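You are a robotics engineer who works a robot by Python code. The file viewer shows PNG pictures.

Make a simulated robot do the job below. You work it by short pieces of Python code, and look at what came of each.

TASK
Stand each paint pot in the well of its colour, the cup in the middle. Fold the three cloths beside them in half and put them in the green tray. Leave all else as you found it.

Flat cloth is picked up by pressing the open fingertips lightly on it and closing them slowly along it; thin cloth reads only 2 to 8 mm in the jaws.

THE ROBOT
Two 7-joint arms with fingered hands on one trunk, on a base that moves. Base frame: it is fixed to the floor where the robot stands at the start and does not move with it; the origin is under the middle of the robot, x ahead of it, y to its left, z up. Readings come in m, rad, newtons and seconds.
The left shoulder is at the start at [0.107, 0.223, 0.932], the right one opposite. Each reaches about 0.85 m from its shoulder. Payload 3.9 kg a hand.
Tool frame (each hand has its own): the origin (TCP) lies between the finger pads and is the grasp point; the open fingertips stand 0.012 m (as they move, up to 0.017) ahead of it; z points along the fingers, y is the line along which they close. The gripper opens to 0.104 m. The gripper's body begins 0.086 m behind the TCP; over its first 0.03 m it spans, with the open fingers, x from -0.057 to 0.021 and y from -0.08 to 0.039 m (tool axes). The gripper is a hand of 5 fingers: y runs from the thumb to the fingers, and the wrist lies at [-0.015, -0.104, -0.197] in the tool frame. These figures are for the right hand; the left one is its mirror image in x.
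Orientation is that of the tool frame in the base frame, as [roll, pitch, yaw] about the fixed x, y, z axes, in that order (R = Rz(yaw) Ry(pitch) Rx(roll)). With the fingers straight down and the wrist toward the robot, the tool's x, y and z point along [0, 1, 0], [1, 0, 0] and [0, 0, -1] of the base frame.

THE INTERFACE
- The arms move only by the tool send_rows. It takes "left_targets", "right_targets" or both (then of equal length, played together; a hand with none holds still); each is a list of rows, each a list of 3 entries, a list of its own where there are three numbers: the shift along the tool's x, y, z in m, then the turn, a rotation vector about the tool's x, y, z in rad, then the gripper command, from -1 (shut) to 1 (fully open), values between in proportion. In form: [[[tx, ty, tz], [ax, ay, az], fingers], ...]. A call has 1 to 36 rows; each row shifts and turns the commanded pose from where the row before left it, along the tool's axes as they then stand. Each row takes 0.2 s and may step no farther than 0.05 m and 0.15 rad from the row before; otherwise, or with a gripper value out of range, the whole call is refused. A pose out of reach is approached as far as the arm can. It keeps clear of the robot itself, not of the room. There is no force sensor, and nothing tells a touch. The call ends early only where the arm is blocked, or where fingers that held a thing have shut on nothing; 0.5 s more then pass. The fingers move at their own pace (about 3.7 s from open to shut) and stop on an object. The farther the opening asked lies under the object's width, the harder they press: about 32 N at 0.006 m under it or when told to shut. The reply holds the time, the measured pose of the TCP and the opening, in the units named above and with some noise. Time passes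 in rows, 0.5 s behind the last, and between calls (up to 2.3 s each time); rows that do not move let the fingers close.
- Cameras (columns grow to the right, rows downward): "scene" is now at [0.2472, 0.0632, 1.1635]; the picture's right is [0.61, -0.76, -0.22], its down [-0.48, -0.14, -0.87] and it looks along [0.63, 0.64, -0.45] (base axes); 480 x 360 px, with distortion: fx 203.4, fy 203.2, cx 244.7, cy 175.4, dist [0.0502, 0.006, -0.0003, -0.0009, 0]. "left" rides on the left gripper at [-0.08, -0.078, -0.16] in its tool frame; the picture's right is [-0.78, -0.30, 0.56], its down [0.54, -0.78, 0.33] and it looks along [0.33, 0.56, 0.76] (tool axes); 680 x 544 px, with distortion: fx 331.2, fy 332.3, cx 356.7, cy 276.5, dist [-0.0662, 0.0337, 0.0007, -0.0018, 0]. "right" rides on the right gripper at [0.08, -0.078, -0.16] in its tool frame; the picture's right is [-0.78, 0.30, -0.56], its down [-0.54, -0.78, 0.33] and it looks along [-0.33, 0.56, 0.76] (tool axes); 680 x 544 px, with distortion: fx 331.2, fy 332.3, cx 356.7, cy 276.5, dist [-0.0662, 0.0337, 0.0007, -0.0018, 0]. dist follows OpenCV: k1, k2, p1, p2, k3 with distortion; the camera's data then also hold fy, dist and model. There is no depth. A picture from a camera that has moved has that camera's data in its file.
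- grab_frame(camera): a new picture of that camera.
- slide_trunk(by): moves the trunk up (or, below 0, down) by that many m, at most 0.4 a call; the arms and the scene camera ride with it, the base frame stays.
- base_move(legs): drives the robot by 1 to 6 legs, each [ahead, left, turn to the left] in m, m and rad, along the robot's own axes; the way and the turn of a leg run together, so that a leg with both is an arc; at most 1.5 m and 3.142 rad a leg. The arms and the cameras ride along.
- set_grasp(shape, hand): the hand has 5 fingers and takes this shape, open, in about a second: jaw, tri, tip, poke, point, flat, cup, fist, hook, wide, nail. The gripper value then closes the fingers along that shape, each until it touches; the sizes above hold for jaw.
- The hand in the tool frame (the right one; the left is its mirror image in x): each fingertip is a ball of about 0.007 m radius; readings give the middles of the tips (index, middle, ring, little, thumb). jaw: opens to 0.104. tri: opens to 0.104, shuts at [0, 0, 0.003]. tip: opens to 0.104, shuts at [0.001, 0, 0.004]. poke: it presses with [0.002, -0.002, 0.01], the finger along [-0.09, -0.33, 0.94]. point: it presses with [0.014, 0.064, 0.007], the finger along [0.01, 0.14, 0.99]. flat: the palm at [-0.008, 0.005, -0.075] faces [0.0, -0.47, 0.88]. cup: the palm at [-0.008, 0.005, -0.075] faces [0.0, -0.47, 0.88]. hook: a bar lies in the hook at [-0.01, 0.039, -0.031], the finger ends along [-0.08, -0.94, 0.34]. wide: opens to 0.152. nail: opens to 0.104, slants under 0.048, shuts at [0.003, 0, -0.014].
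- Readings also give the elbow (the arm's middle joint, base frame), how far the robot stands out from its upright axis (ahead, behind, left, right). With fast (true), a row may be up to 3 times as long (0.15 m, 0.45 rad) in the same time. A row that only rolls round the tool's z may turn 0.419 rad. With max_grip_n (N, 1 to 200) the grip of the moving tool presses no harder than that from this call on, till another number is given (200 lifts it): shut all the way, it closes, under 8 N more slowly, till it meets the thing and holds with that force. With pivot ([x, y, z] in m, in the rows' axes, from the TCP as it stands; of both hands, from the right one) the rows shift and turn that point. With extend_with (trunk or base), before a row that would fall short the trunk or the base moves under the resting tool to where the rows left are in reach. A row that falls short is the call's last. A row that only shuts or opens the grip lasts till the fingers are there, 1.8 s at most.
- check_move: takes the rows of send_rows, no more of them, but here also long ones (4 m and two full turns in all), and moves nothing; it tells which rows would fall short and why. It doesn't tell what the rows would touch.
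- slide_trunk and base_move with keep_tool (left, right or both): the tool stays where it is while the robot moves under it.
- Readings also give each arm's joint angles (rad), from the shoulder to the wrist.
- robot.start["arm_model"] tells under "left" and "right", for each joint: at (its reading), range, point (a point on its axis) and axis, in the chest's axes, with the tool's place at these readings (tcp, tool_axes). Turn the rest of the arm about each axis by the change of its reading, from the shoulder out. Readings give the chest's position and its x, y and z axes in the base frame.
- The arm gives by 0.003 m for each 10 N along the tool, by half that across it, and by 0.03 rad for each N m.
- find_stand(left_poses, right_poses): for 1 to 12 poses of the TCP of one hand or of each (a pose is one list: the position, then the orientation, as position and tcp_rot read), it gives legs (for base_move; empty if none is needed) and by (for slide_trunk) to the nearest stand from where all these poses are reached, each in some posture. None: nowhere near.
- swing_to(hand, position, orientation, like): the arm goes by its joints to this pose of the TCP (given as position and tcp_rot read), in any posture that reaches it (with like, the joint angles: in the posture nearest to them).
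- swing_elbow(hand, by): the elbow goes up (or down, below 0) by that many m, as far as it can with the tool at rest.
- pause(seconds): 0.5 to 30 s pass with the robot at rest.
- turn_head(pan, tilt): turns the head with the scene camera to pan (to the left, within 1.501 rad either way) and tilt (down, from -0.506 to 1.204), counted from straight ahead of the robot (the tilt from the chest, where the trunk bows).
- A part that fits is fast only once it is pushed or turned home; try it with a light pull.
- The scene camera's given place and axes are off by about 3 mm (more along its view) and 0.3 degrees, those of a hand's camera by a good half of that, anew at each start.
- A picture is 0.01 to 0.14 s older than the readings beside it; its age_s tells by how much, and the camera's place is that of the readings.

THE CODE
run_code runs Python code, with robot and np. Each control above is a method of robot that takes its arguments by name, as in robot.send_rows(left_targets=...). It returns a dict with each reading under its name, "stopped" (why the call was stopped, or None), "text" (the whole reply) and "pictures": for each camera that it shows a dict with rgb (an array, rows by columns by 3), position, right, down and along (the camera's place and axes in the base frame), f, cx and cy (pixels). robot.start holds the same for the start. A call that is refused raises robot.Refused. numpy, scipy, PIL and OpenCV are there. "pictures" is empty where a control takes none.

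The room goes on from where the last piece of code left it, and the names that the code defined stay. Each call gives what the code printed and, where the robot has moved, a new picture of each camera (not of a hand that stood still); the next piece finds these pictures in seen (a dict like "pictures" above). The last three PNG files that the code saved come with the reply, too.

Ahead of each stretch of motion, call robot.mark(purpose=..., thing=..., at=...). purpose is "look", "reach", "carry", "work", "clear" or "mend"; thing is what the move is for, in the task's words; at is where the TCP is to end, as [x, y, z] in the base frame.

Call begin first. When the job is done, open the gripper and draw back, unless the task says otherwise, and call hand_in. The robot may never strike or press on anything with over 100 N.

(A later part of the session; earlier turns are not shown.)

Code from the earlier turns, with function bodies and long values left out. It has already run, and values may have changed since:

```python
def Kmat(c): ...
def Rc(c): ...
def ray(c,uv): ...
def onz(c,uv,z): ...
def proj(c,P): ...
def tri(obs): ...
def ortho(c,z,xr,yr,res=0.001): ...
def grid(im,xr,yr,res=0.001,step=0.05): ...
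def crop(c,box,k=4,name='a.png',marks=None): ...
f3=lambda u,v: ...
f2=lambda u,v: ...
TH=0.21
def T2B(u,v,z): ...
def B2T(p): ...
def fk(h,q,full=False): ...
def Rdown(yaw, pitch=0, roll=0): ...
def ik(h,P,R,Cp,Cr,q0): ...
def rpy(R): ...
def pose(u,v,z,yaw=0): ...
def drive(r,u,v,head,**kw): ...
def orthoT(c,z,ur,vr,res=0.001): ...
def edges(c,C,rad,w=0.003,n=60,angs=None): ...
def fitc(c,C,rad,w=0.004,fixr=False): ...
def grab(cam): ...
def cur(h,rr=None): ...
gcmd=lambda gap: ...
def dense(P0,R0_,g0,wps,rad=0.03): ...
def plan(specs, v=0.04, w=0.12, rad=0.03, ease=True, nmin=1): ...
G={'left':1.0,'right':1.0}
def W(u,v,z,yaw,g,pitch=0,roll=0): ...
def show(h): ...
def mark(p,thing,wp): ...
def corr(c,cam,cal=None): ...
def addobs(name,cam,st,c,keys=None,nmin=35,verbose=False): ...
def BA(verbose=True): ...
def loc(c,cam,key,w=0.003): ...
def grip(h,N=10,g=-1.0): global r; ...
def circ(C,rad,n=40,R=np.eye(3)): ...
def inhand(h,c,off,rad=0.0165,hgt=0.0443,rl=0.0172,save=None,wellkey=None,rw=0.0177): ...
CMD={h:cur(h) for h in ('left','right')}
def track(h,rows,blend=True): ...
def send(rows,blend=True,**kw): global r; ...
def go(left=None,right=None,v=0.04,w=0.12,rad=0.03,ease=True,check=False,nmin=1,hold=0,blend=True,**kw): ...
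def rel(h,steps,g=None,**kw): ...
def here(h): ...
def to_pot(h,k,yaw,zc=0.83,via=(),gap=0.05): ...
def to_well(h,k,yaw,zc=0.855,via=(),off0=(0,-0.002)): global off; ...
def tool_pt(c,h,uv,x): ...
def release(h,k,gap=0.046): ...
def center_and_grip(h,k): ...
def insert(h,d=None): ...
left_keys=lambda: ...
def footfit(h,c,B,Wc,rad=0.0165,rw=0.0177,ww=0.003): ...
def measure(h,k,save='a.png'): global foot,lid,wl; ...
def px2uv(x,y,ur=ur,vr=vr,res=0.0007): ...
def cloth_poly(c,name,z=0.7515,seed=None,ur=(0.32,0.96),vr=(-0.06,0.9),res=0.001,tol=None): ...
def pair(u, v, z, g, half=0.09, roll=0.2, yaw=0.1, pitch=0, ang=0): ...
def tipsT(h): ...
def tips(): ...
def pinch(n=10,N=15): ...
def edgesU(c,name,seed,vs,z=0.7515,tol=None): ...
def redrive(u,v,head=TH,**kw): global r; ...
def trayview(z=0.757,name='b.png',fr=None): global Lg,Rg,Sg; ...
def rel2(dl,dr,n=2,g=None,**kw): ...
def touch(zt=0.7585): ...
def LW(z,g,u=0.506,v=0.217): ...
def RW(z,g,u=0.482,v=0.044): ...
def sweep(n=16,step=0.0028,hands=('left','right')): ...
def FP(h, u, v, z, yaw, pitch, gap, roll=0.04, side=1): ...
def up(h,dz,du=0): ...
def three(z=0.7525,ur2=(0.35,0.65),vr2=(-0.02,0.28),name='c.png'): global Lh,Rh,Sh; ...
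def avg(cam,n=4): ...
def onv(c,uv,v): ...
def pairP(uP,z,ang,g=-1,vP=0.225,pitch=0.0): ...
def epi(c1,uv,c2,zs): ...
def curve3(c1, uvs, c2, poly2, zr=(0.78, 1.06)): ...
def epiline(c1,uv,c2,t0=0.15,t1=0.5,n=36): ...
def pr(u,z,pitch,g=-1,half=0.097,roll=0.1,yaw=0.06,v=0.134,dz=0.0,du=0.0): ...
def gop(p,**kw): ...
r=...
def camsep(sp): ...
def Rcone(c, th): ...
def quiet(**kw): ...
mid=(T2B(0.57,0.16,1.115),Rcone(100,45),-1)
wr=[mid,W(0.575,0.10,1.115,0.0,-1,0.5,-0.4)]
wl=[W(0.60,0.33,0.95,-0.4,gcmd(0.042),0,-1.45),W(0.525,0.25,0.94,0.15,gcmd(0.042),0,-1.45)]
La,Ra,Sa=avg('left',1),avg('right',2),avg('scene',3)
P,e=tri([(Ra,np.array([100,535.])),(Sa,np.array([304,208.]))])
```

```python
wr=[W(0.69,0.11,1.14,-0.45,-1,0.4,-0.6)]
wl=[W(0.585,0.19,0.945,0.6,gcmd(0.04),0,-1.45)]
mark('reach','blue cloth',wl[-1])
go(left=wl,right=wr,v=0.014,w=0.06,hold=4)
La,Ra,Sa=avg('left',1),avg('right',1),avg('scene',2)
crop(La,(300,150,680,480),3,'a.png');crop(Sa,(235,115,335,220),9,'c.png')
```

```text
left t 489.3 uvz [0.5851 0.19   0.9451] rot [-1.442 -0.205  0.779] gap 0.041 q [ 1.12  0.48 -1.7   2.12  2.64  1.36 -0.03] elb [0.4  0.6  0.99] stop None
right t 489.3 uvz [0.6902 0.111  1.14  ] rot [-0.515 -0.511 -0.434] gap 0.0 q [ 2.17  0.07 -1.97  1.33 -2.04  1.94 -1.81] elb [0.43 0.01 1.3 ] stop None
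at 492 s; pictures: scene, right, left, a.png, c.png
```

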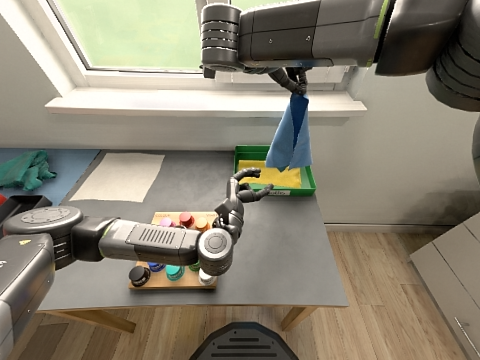

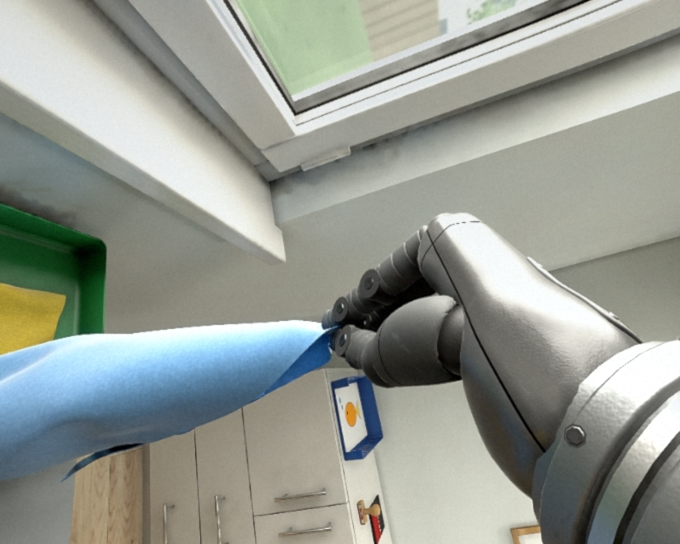

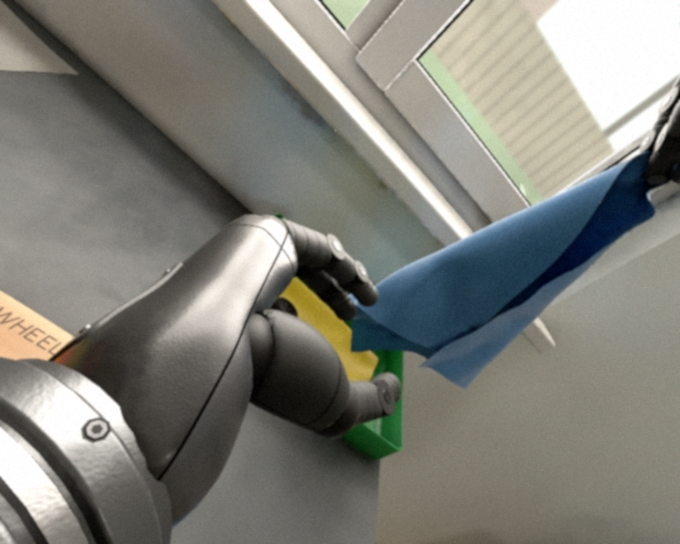

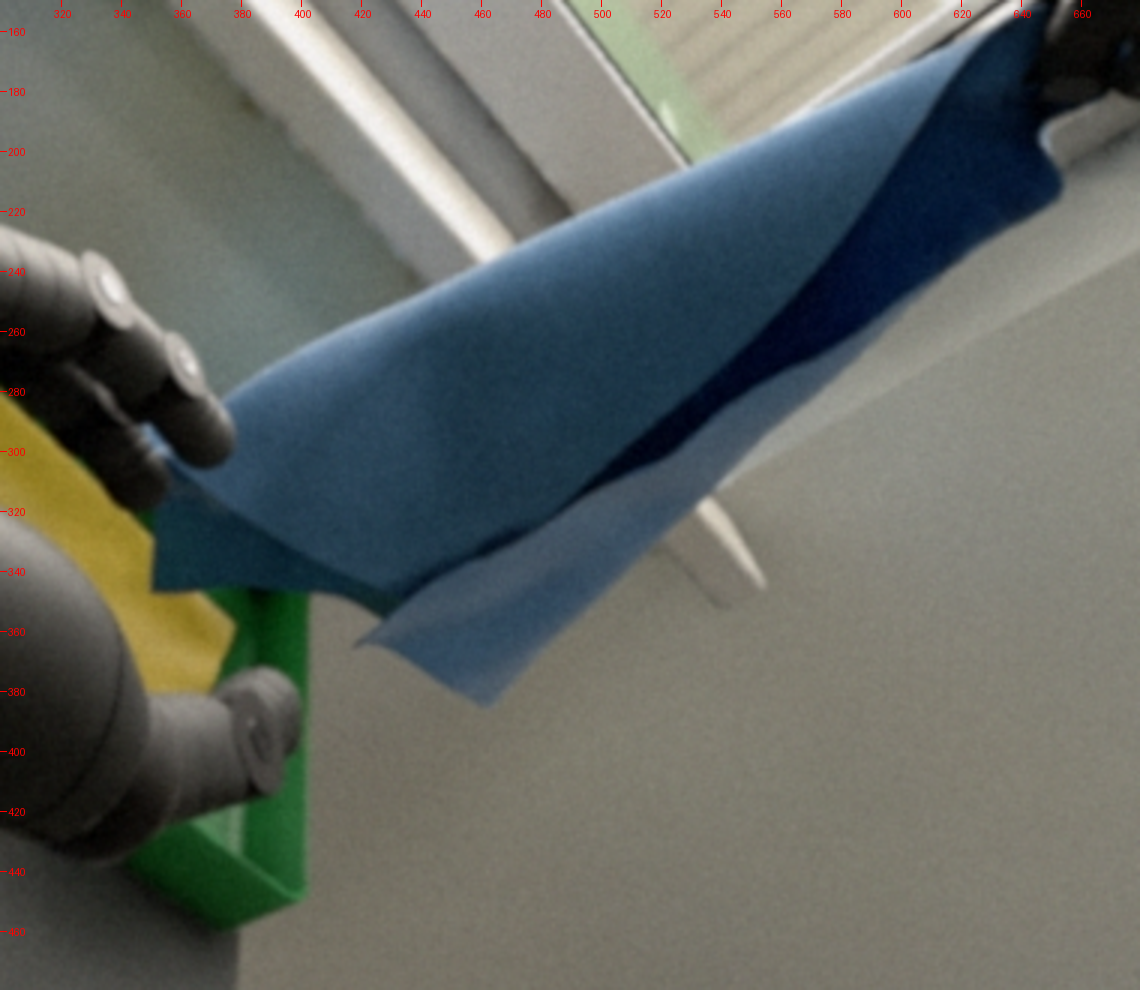

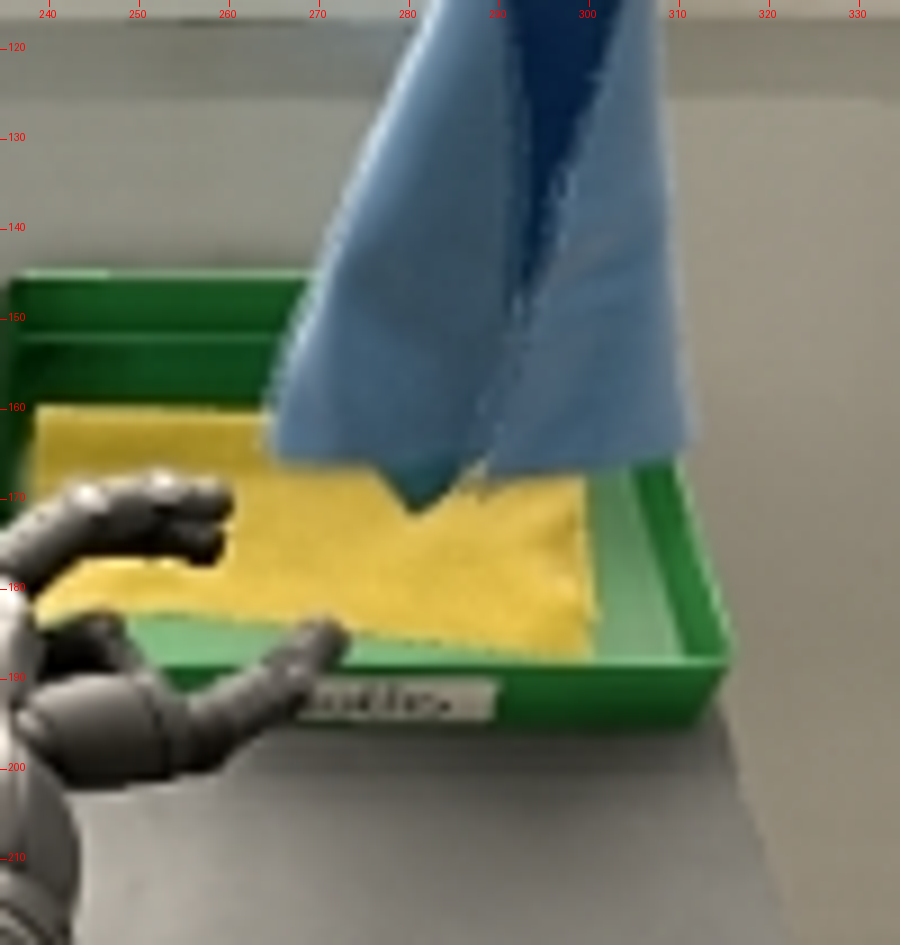

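```python
La,Ra,Sa=avg('left',1),avg('right',1),avg('scene',2)
crop(La,(390,290,530,400),8,'a.png');crop(Ra,(30,410,200,510),7,'b.png')
P,e=tri([(La,np.array([417,366.])),(Ra,np.array([62,481.]))]);print(B2T(P),e,proj(Sa,P))
print('upper');print(curve3(La,[(430,355),(445,343),(470,331),(500,312),(530,292)],Sa,[(288,170),(288,164),(290,156),(293,146),(297,135),(303,118)]))
print(curve3(La,[(430,355),(445,343),(470,331)],Ra,[(62,481),(70,468),(80,459),(100,451),(125,445),(143,443)]))
print('lower');print(curve3(La,[(425,364),(435,369),(448,378),(462,385)],Sa,[(288,170),(290,168),(296,167),(305,166),(311,164)]))
```

```text
[0.6425 0.1094 0.9208] [1.1, 1.6] [287.9654 170.2101]
upper
[[0.6452 0.111  0.9347 0.0617]
 [0.648  0.1115 0.9503 0.0741]
 [0.6432 0.1129 0.9739 0.0631]
 [0.6483 0.1097 0.9992 0.0682]
 [0.6578 0.1038 1.0236 0.0516]]
[[0.6533 0.1048 0.9305 0.2515]
 [0.6552 0.106  0.9471 0.2677]
 [0.6556 0.1032 0.9697 0.2692]]
lower
[[0.6476 0.1038 0.924  0.0095]
 [0.6489 0.0931 0.9262 0.0165]
 [0.6516 0.0754 0.9268 0.0286]
 [0.6468 0.0657 0.9336 0.0138]]
at 492 s; pictures: a.png, b.png
```

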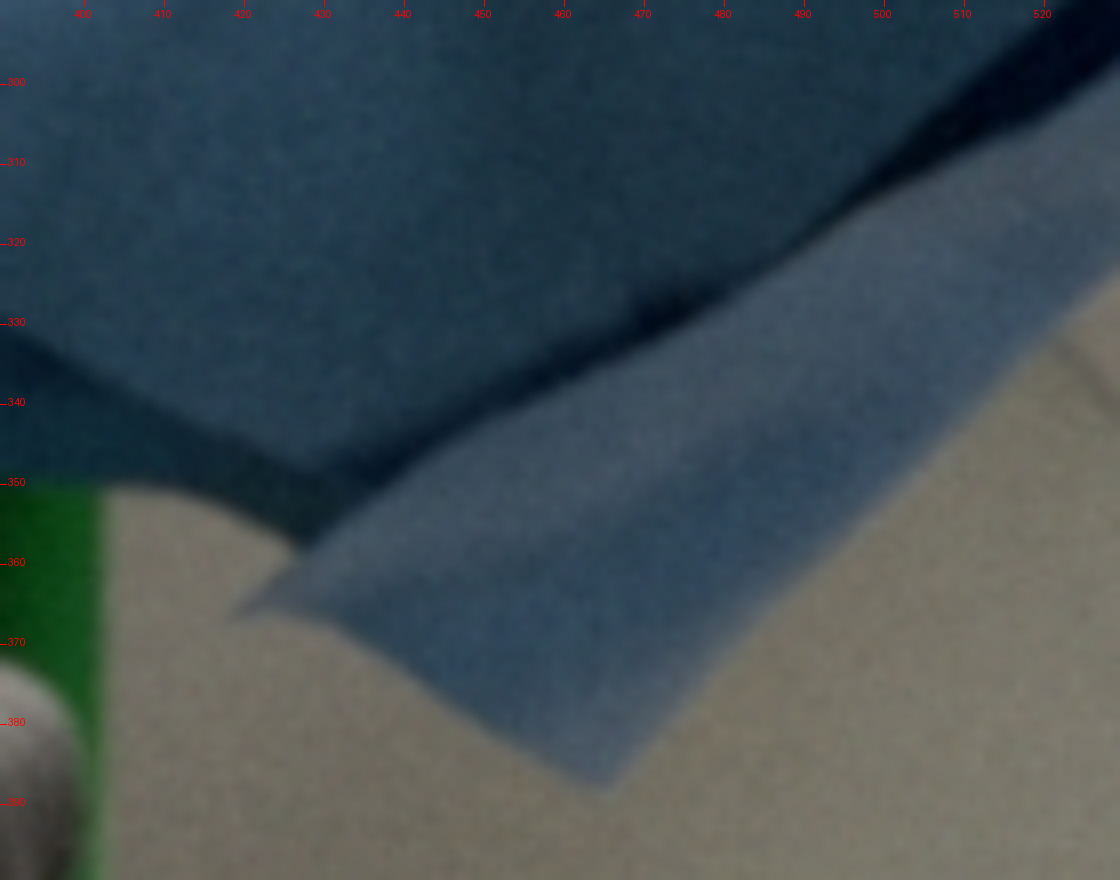

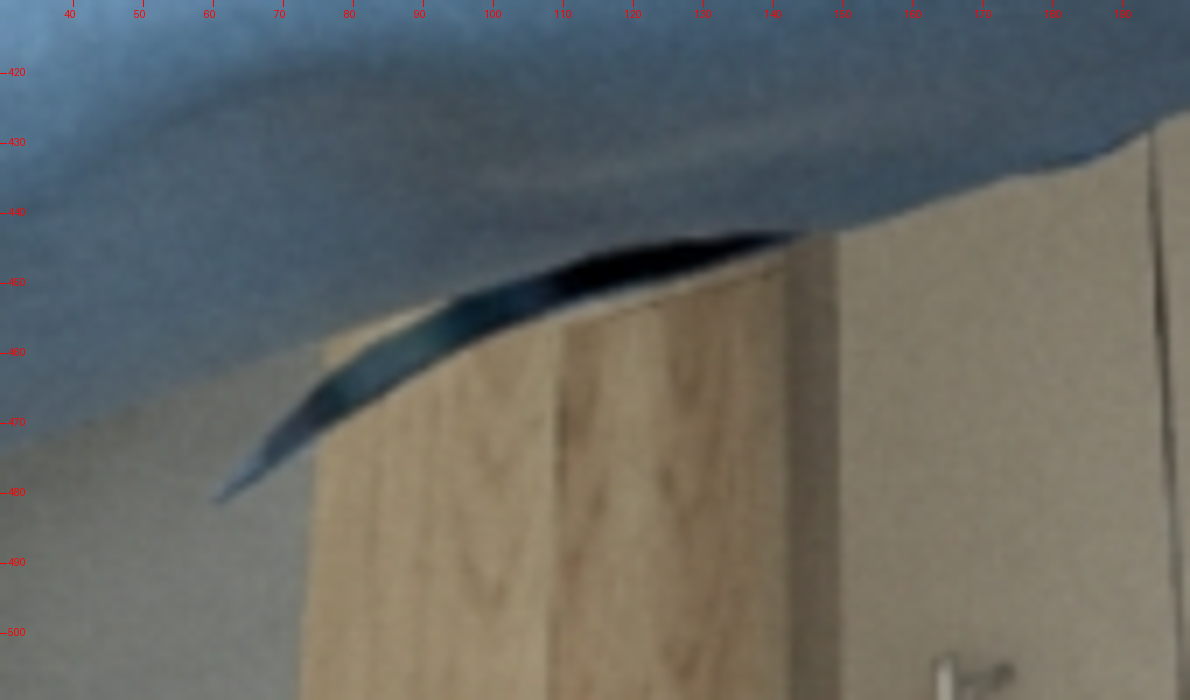

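```python
print(curve3(La,[(365,305),(380,318),(400,332),(415,343),(428,350)],Sa,[(265,164),(268,166),(276,166.3),(287,165.5),(292,165)]))
print(curve3(La,[(380,318),(400,332),(415,343),(428,350)],Ra,[(0,476),(30,468),(60,461),(95,452)]))
def FPh(h,F,yaw,gap,roll):
    R=Rdown(TH+yaw,0,roll);return (T2B(*F)-R@np.array([0,gap/2+0.0072,0.004]),R,gcmd(gap))
wl=[FPh('left',(0.654,0.14,0.945),0.6,0.036,-1.5),FPh('left',(0.6615,0.112,0.945),0.55,0.036,-1.5),FPh('left',(0.662,0.092,0.945),0.5,0.034,-1.5)]
print(B2T(wl[-1][0]),tipsT('left'),quiet(left=wl,v=0.01,w=0.06,rad=0.01))
```

```text
[[0.6702 0.1696 0.9144 0.0161]
 [0.6595 0.157  0.9208 0.0662]
 [0.6517 0.1403 0.9281 0.0307]
 [0.6516 0.124  0.9301 0.0119]
 [0.6469 0.115  0.9359 0.0623]]
[[ 0.6683  0.1524  0.9159 34.6229]
 [ 0.6558  0.1378  0.9259  0.2492]
 [ 0.6552  0.1215  0.9281  0.3608]
 [ 0.6554  0.1086  0.9315  0.3249]]
[0.6388 0.0839 0.9453] [[0.6107 0.2015 0.9534]
 [0.6098 0.2025 0.9356]
 [0.5632 0.1711 0.9446]] (True, '14 every row is in reach\nleft \n')
at 492 s; pictures: scene
```

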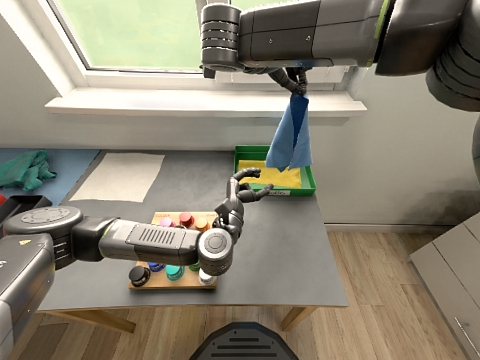

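```python
wl=[FPh('left',(0.640,0.145,0.946),0.6,0.04,-1.5),FPh('left',(0.668,0.124,0.946),0.6,0.04,-1.5)]
mark('reach','blue cloth',wl[-1])
go(left=wl,v=0.012,w=0.06,rad=0.012,hold=2)
La,Ra,Sa=avg('left',1),avg('right',1),avg('scene',1)
crop(La,(300,230,500,430),5,'a.png');crop(Ra,(0,380,200,544),5,'b.png');crop(Sa,(245,130,325,200),11,'c.png')
```

```text
left t 494.4 uvz [0.6437 0.1115 0.9464] rot [-1.501 -0.211  0.795] gap 0.041 q [ 1.14  0.23 -1.66  1.77  2.65  1.25  0.04] elb [0.43 0.52 0.98] stop None
at 495 s; pictures: scene, left, a.png, b.png, c.png
```

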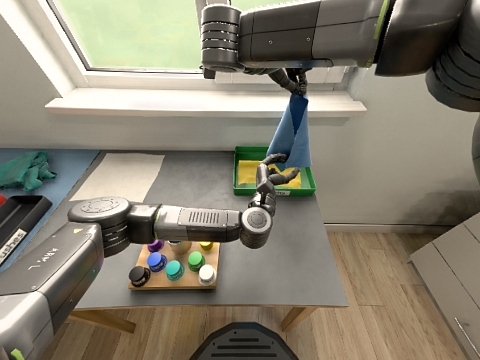

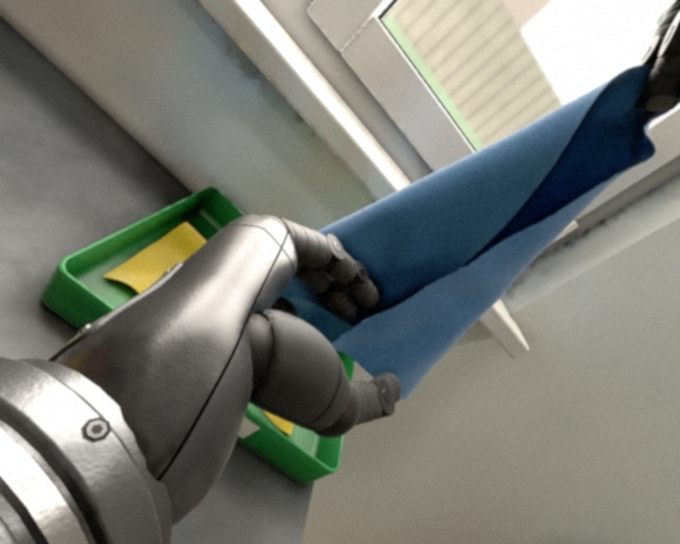

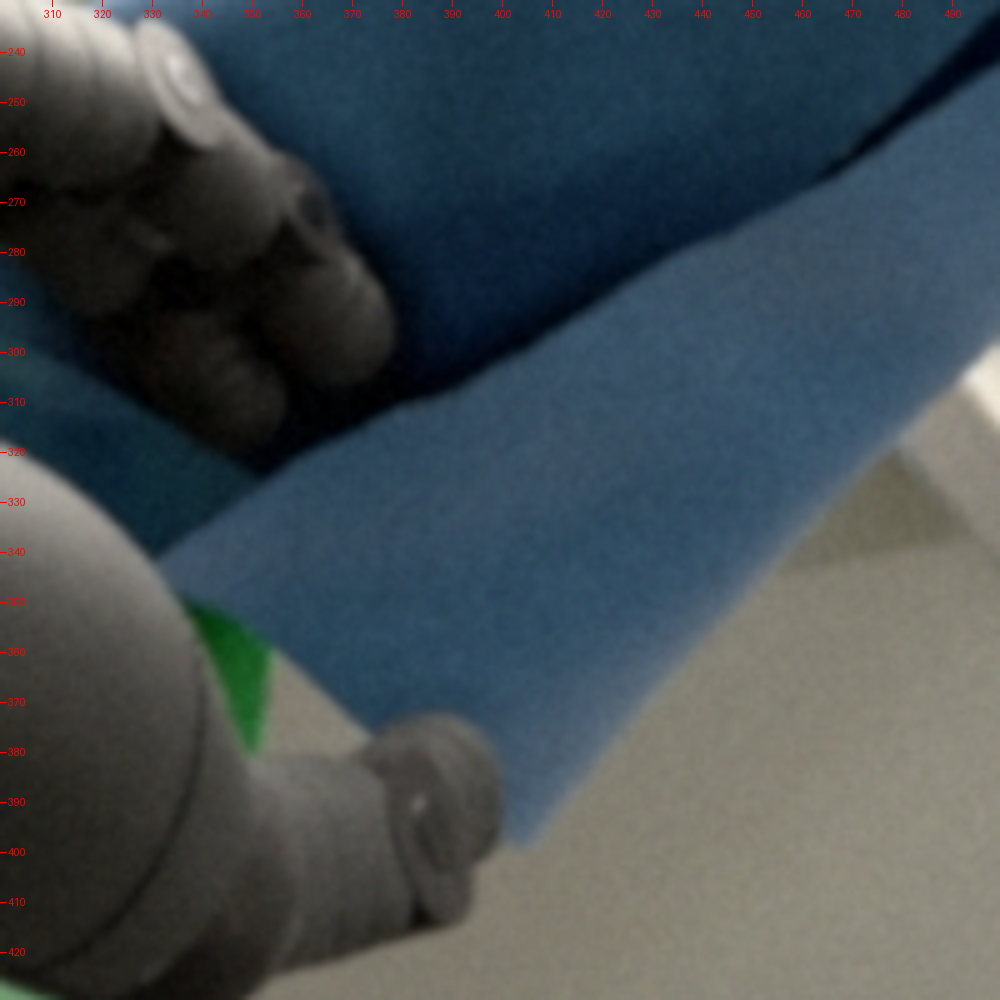

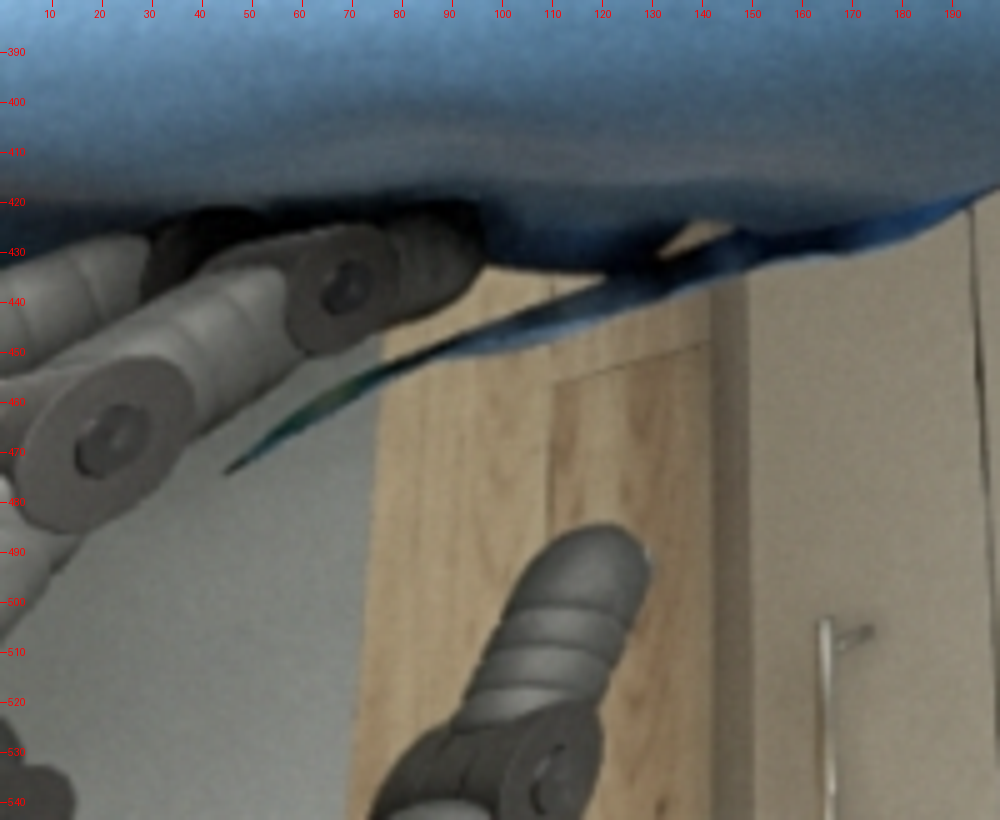

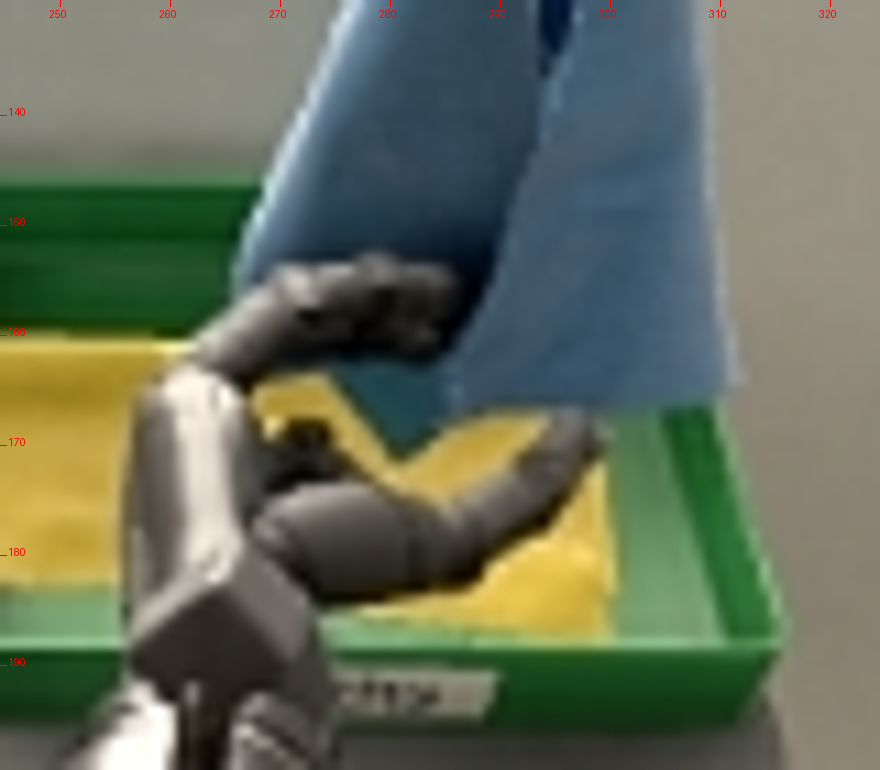

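```python
P,e=tri([(Ra,np.array([45,474.])),(Sa,np.array([285,168.]))]);print(B2T(P),e)
print(curve3(La,[(340,334),(360,320),(390,306),(430,282)],Sa,[(285,168),(285,163),(287.5,158),(290,151),(292,145),(295,137)]))
wl=[FPh('left',(0.671,0.097,0.945),0.45,0.03,-1.5)]
go(left=wl,v=0.009,w=0.06,hold=1)
La,Ra=avg('left',1),avg('right',1)
crop(La,(300,230,500,430),5,'a.png');crop(Ra,(0,380,200,544),5,'b.png')
```

```text
[0.65   0.1179 0.9224] [3.2, 0.4]
[[0.6538 0.1177 0.9314 0.0183]
 [0.6576 0.1161 0.9459 0.0202]
 [0.6569 0.113  0.9667 0.0128]
 [0.6631 0.1083 0.9921 0.0178]]
left t 496.5 uvz [0.6495 0.0911 0.945 ] rot [-1.494 -0.209  0.645] gap 0.028 q [ 1.18  0.24 -1.66  1.71  2.66  1.04  0.07] elb [0.43 0.52 0.99] stop None
at 497 s; pictures: scene, left, a.png, b.png
```

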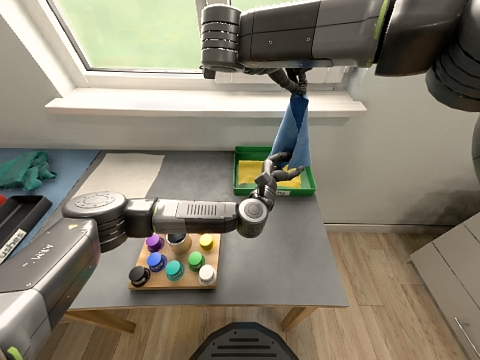

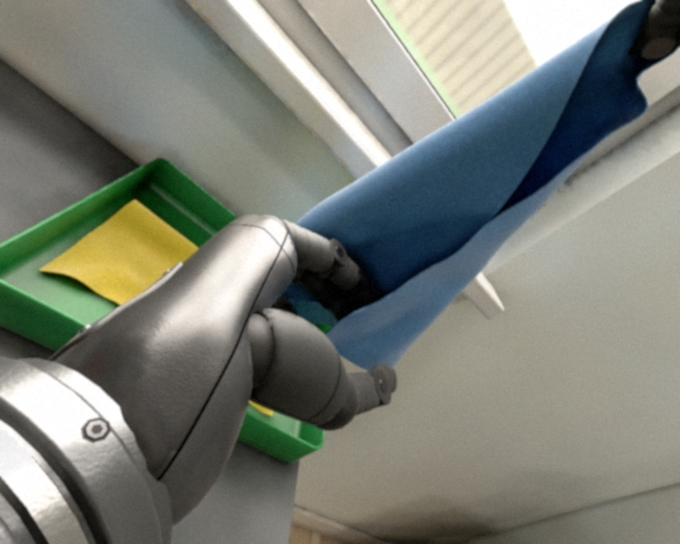

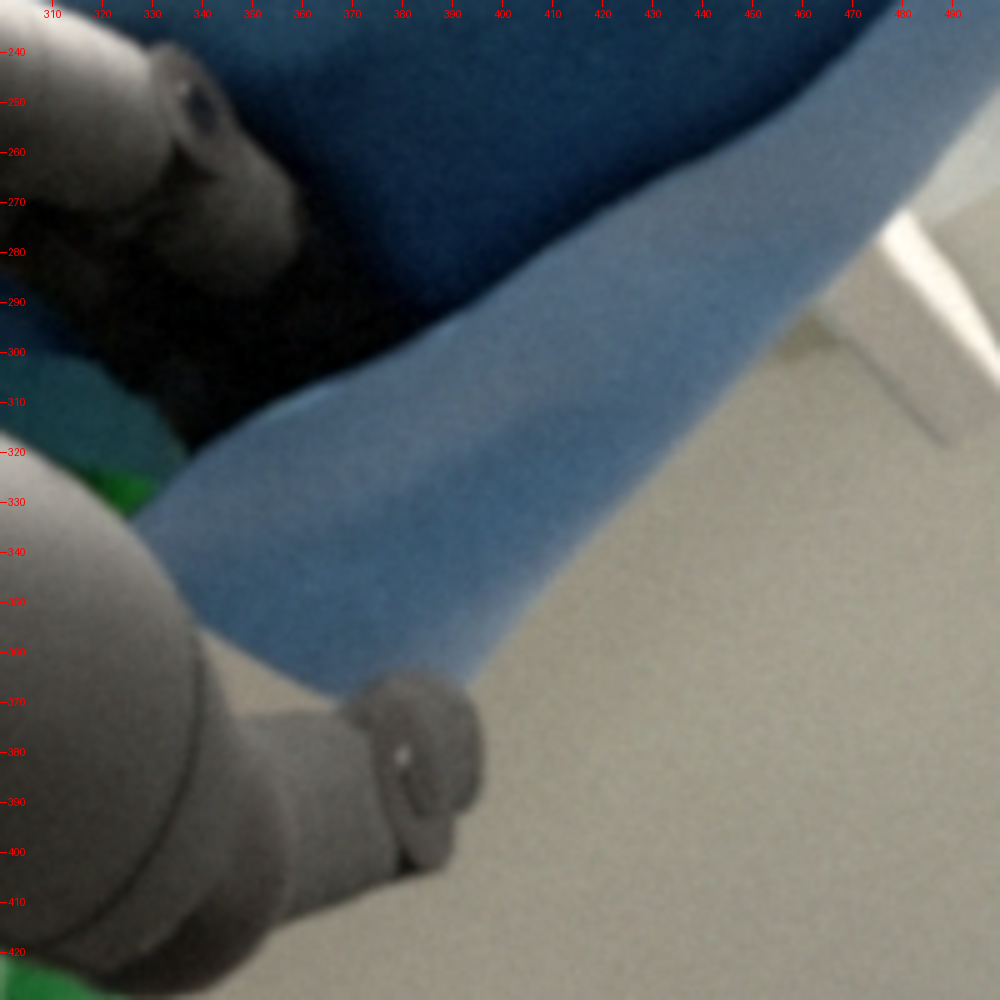

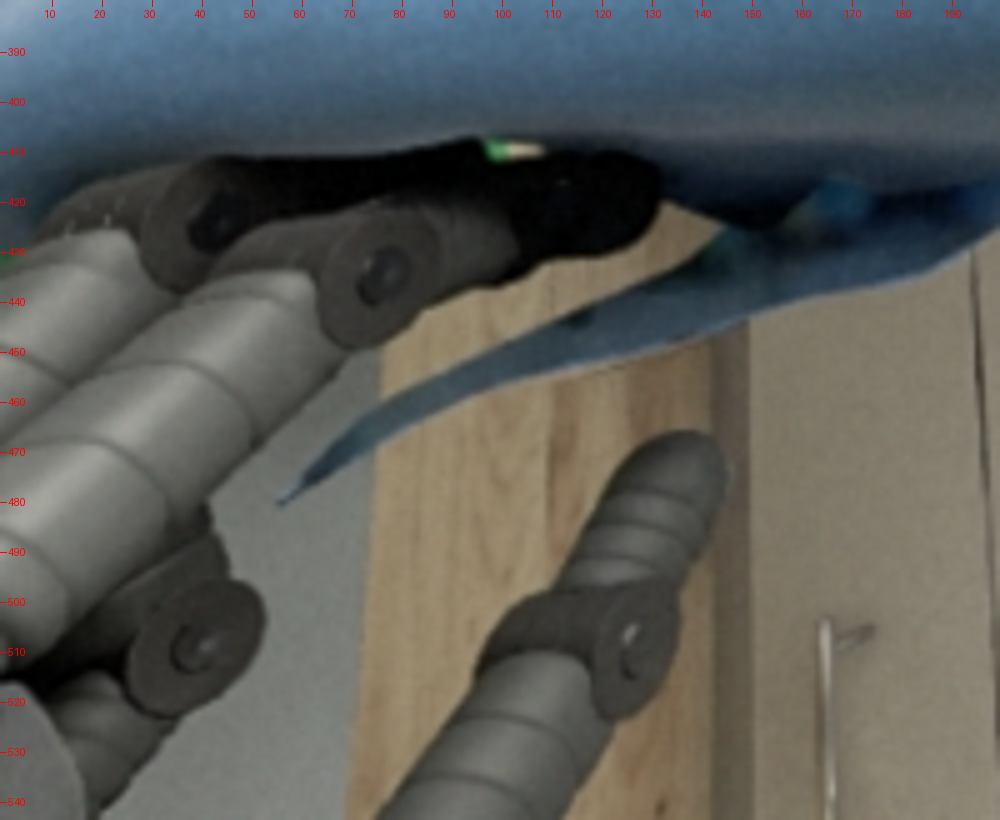

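```python
send({'left_targets':[[[0,0.004,-0.002],[0,0,0],-1]]+[[[0,0,0],[0,0,0],-1]]*7},False,max_grip_n=20)
print(r['left_fingertips'])
wl=[W(0.63,0.17,0.99,0.0,-1,0,-0.85),W(0.60,0.21,1.08,-0.4,-1,0.05,-0.15),W(0.575,0.21,1.11,-1.25,-1,0.2,0.72)]
wr=[W(0.66,0.07,1.11,-0.1,-1,0.3,0.0),W(0.62,0.07,1.07,0.1,-1,0.1,0.7),W(0.585,0.095,1.025,0.25,-1,0,1.15)]
sp={h:dense(*CMD[h],G[h],wp,rad=0.03) for h,wp in (('left',wl),('right',wr))};print(camsep(sp))
print(quiet(left=wl,right=wr,v=0.02,w=0.1,rad=0.03))
w2=[W(0.58,0.06,0.94,0.5,0,0,1.45),W(0.61,0.125,0.934,0.9,0,0,1.45),W(0.567,0.165,0.933,1.0,0,0,1.45)]
print(quiet(right=wr+w2,v=0.035,w=0.14,rad=0.02))
La,Ra=avg('left',1),avg('right',1)
crop(La,(300,230,500,430),5,'a.png');crop(Ra,(0,380,200,544),5,'b.png')
```

```text
left t 498.9 uvz [0.6518 0.0939 0.9456] rot [-1.494 -0.209  0.645] gap 0.0 q [ 1.18  0.25 -1.66  1.71  2.66  1.03  0.07] elb [0.43 0.52 0.99] stop None
[[-0.0083, 0.0044, 0.0041], [0.0065, 0.0038, 0.0031], [0.0244, -0.0069, -0.0592], [0.0361, -0.0083, -0.0667], [0.0, -0.008, 0.0041]]
[[0.199 0.177 0.163 0.154 0.144 0.134 0.134 0.135 0.136 0.138 0.143]
 [0.234 0.173 0.125 0.104 0.113 0.129 0.153 0.181 0.222 0.268 0.314]]
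(False, '29 left hand would fall short: row 3, 4, 5, 6, 7, 8, 9, 10, 11, 12, 13, 14, 15, 16, 17, 18, 19 (row 3: joint 5 at its end (1 is at the shoulder); short by 0.008 m and 0.07 rad; another posture of the arm reaches the last pose; with extend_with the robot looks for a place from which the rows are in reach)\nleft \n')
(False, '24 right hand would fall short: row 21 (row 21: joint 7 at its end (1 is at the shoulder); short by 0.016 m and 0.087 rad; another posture of the arm reaches the last pose; with extend_with the robot looks for a place from which the rows are in reach)\nright \n')
at 500 s; pictures: scene, left, a.png, b.png
```

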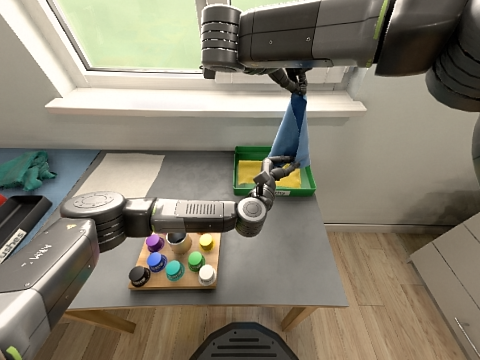

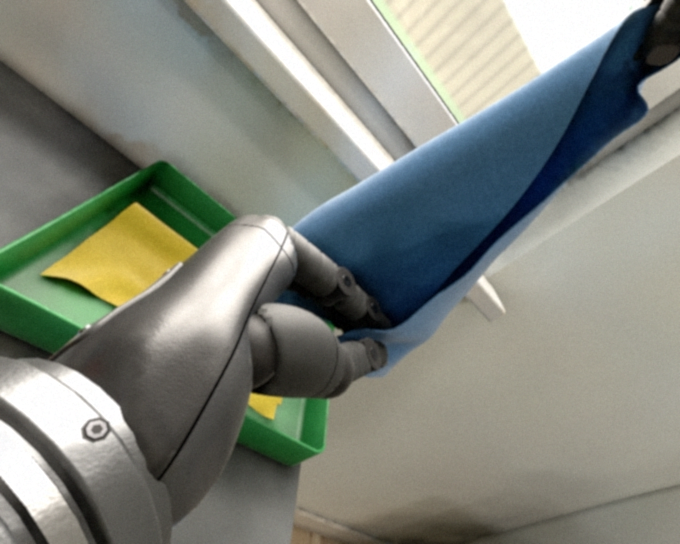

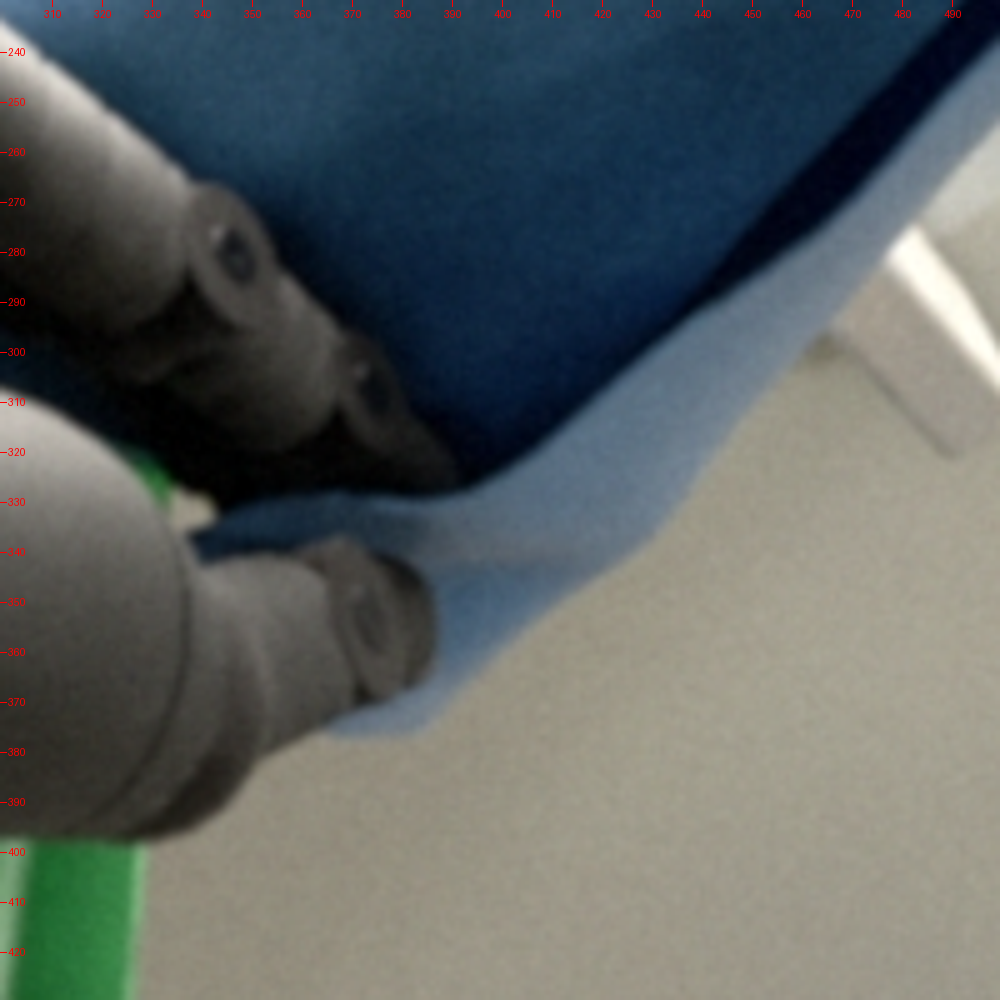

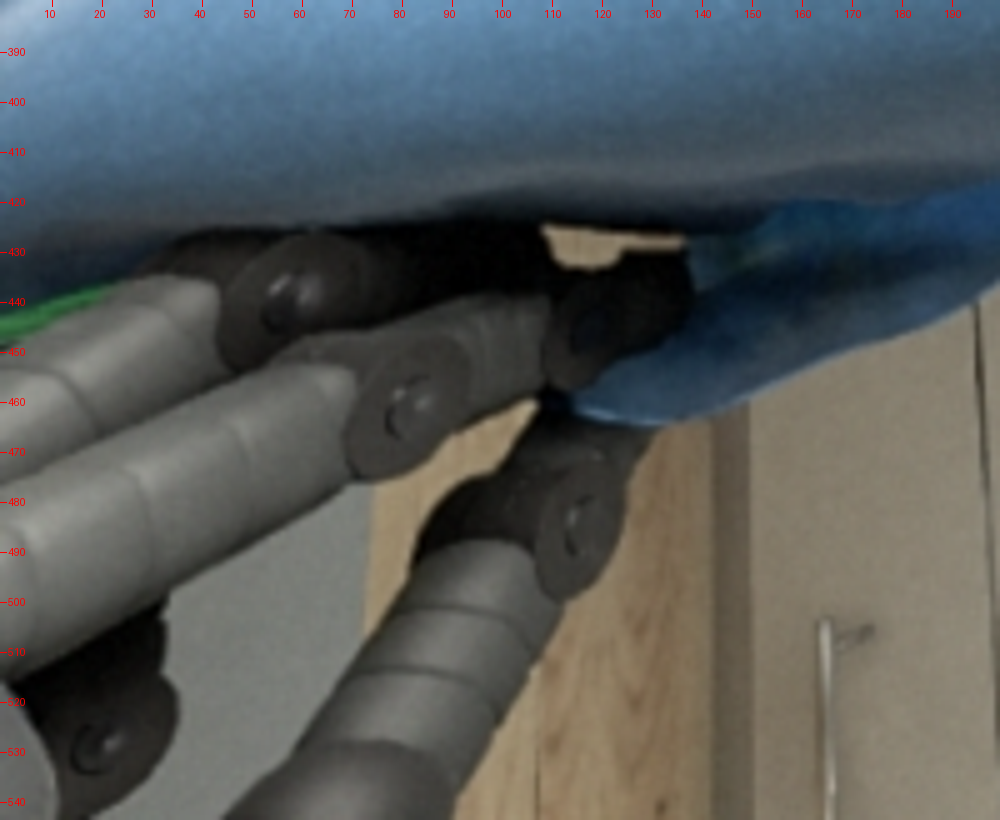

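```python
cands={
'a':[W(0.63,0.16,0.975,-0.15,-1,0,-1.45),W(0.60,0.20,1.03,-0.6,-1,0,-1.1),W(0.585,0.21,1.09,-0.8,-1,0.05,-0.2),W(0.575,0.21,1.11,-1.25,-1,0.2,0.72)],
'b':[W(0.63,0.16,0.975,-0.3,-1,0,-1.5),W(0.60,0.20,1.03,-0.6,-1,0,-0.9),W(0.585,0.21,1.09,-0.7,-1,0.05,-0.1),W(0.575,0.21,1.11,-1.25,-1,0.2,0.72)],
'c':[W(0.63,0.16,0.975,-0.1,-1,0,-1.6),W(0.60,0.20,1.03,-0.5,-1,0,-1.2),W(0.585,0.21,1.09,-0.7,-1,0.05,-0.2),W(0.575,0.21,1.11,-1.25,-1,0.2,0.72)]}
wr=[W(0.675,0.085,1.125,-0.25,-1,0.35,-0.25),W(0.65,0.07,1.10,-0.05,-1,0.25,0.2),W(0.62,0.075,1.06,0.1,-1,0.1,0.75),W(0.585,0.095,1.025,0.25,-1,0,1.15)]
for k,wl in cands.items():
    sp={h:dense(*CMD[h],G[h],wp,rad=0.03) for h,wp in (('left',wl),('right',wr))};print(k,camsep(sp))
    try: print(quiet(left=wl,right=wr,v=0.025,w=0.125,rad=0.02))
    except Exception as e: print(e)
```

```text
a [[0.199 0.183 0.173 0.164 0.156 0.149 0.142 0.139 0.138 0.14  0.143]
 [0.234 0.184 0.167 0.179 0.2   0.225 0.219 0.222 0.241 0.276 0.314]]
(True, '26 every row is in reach\nleft \n')
b [[0.199 0.183 0.173 0.164 0.156 0.149 0.142 0.139 0.138 0.14  0.143]
 [0.234 0.181 0.172 0.184 0.185 0.192 0.191 0.2   0.226 0.269 0.314]]
(True, '27 every row is in reach\nleft \n')
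c [[0.199 0.183 0.173 0.164 0.156 0.149 0.142 0.139 0.138 0.14  0.143]
 [0.234 0.192 0.187 0.202 0.217 0.238 0.223 0.217 0.233 0.272 0.314]]
(True, '27 every row is in reach\nleft \n')
at 500 s; pictures: scene
```

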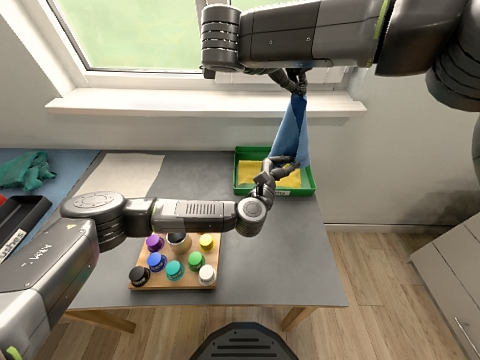

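```python
wl=cands['a']
mark('carry','blue cloth',wl[-1])
go(left=wl,right=wr,v=0.022,w=0.11,rad=0.02)
La,Ra,Sa=avg('left',1),avg('right',1),avg('scene',2)
crop(Sa,(205,115,355,260),6,'c.png')
```

```text
left t 507.4 uvz [0.5754 0.21   1.1103] rot [ 0.739 -0.057 -1.194] gap 0.0 q [ 2.38  0.45 -1.94  2.15  0.93 -0.8   0.76] elb [0.37 0.59 1.34] stop None
right t 507.4 uvz [0.5849 0.0944 1.0242] rot [1.147 0.192 0.375] gap 0.0 q [ 1.42  1.2  -1.45  1.88 -0.68  0.52 -2.91] elb [ 0.28 -0.28  1.11] stop None
at 508 s; pictures: scene, right, left, c.png
```

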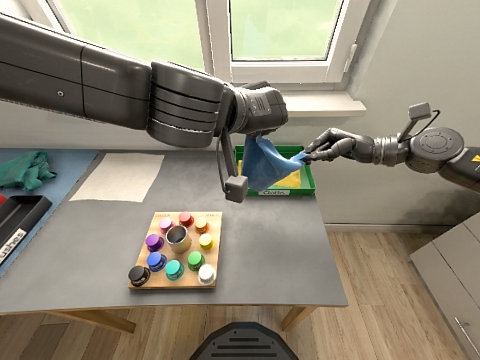

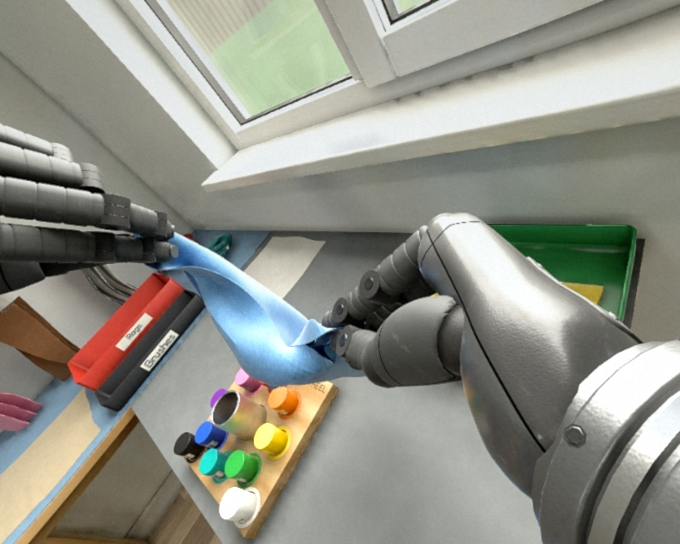

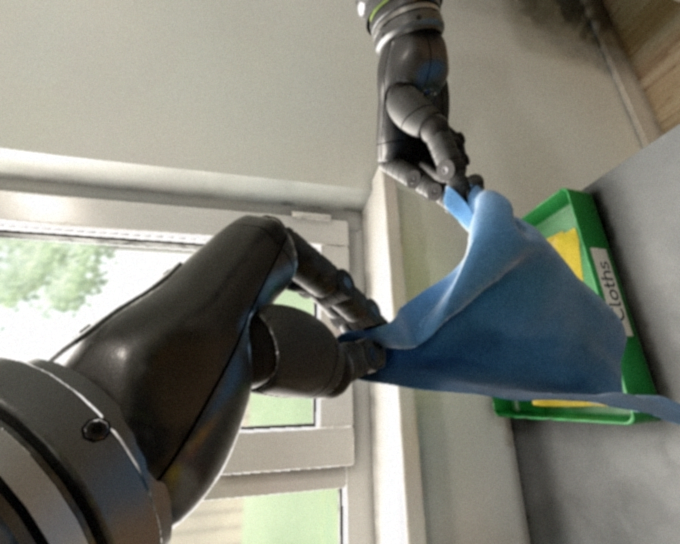

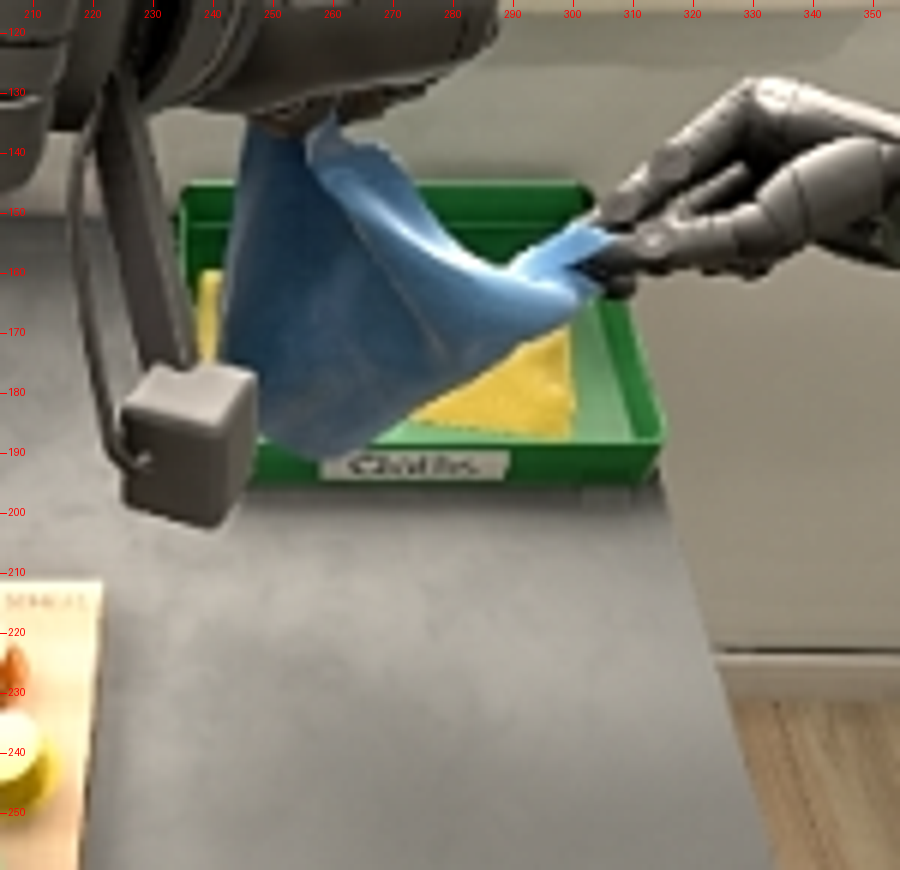

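```python
wr=[W(0.583,0.11,0.98,0.2,-1,0,1.35),W(0.58,0.14,0.95,0.15,-1,0,1.45)]
mark('mend','blue cloth',wr[-1])
go(right=wr,v=0.016,w=0.08,rad=0.02)
send({'right_targets':[[[0,0,0],[0,0,0],gcmd(0.042)]]},False)
go(right=[W(0.583,0.075,0.94,0.15,gcmd(0.042),0,1.45)],v=0.016,hold=3)
La,Ra,Sa=avg('left',1),avg('right',1),avg('scene',2)
crop(Ra,(0,130,380,460),3,'b.png');crop(Sa,(215,115,325,230),8,'c.png');crop(La,(380,220,680,500),3,'a.png')
```

```text
right t 509.6 uvz [0.5794 0.14   0.95  ] rot [1.447 0.214 0.334] gap 0.0 q [ 0.59  0.96 -0.79  1.86 -0.79  0.4  -2.99] elb [ 0.26 -0.25  0.97] stop None
right t 511.4 uvz [0.5794 0.1399 0.95  ] rot [1.449 0.214 0.334] gap 0.043 q [ 0.59  0.96 -0.79  1.86 -0.79  0.4  -2.99] elb [ 0.26 -0.25  0.97] stop None
right t 514.4 uvz [0.5824 0.0744 0.9399] rot [1.447 0.214 0.334] gap 0.0425 q [ 0.34  0.88 -0.38  1.76 -0.91  0.71 -2.96] elb [ 0.22 -0.23  0.94] stop None
at 518 s; pictures: scene, right, b.png, c.png, a.png
```

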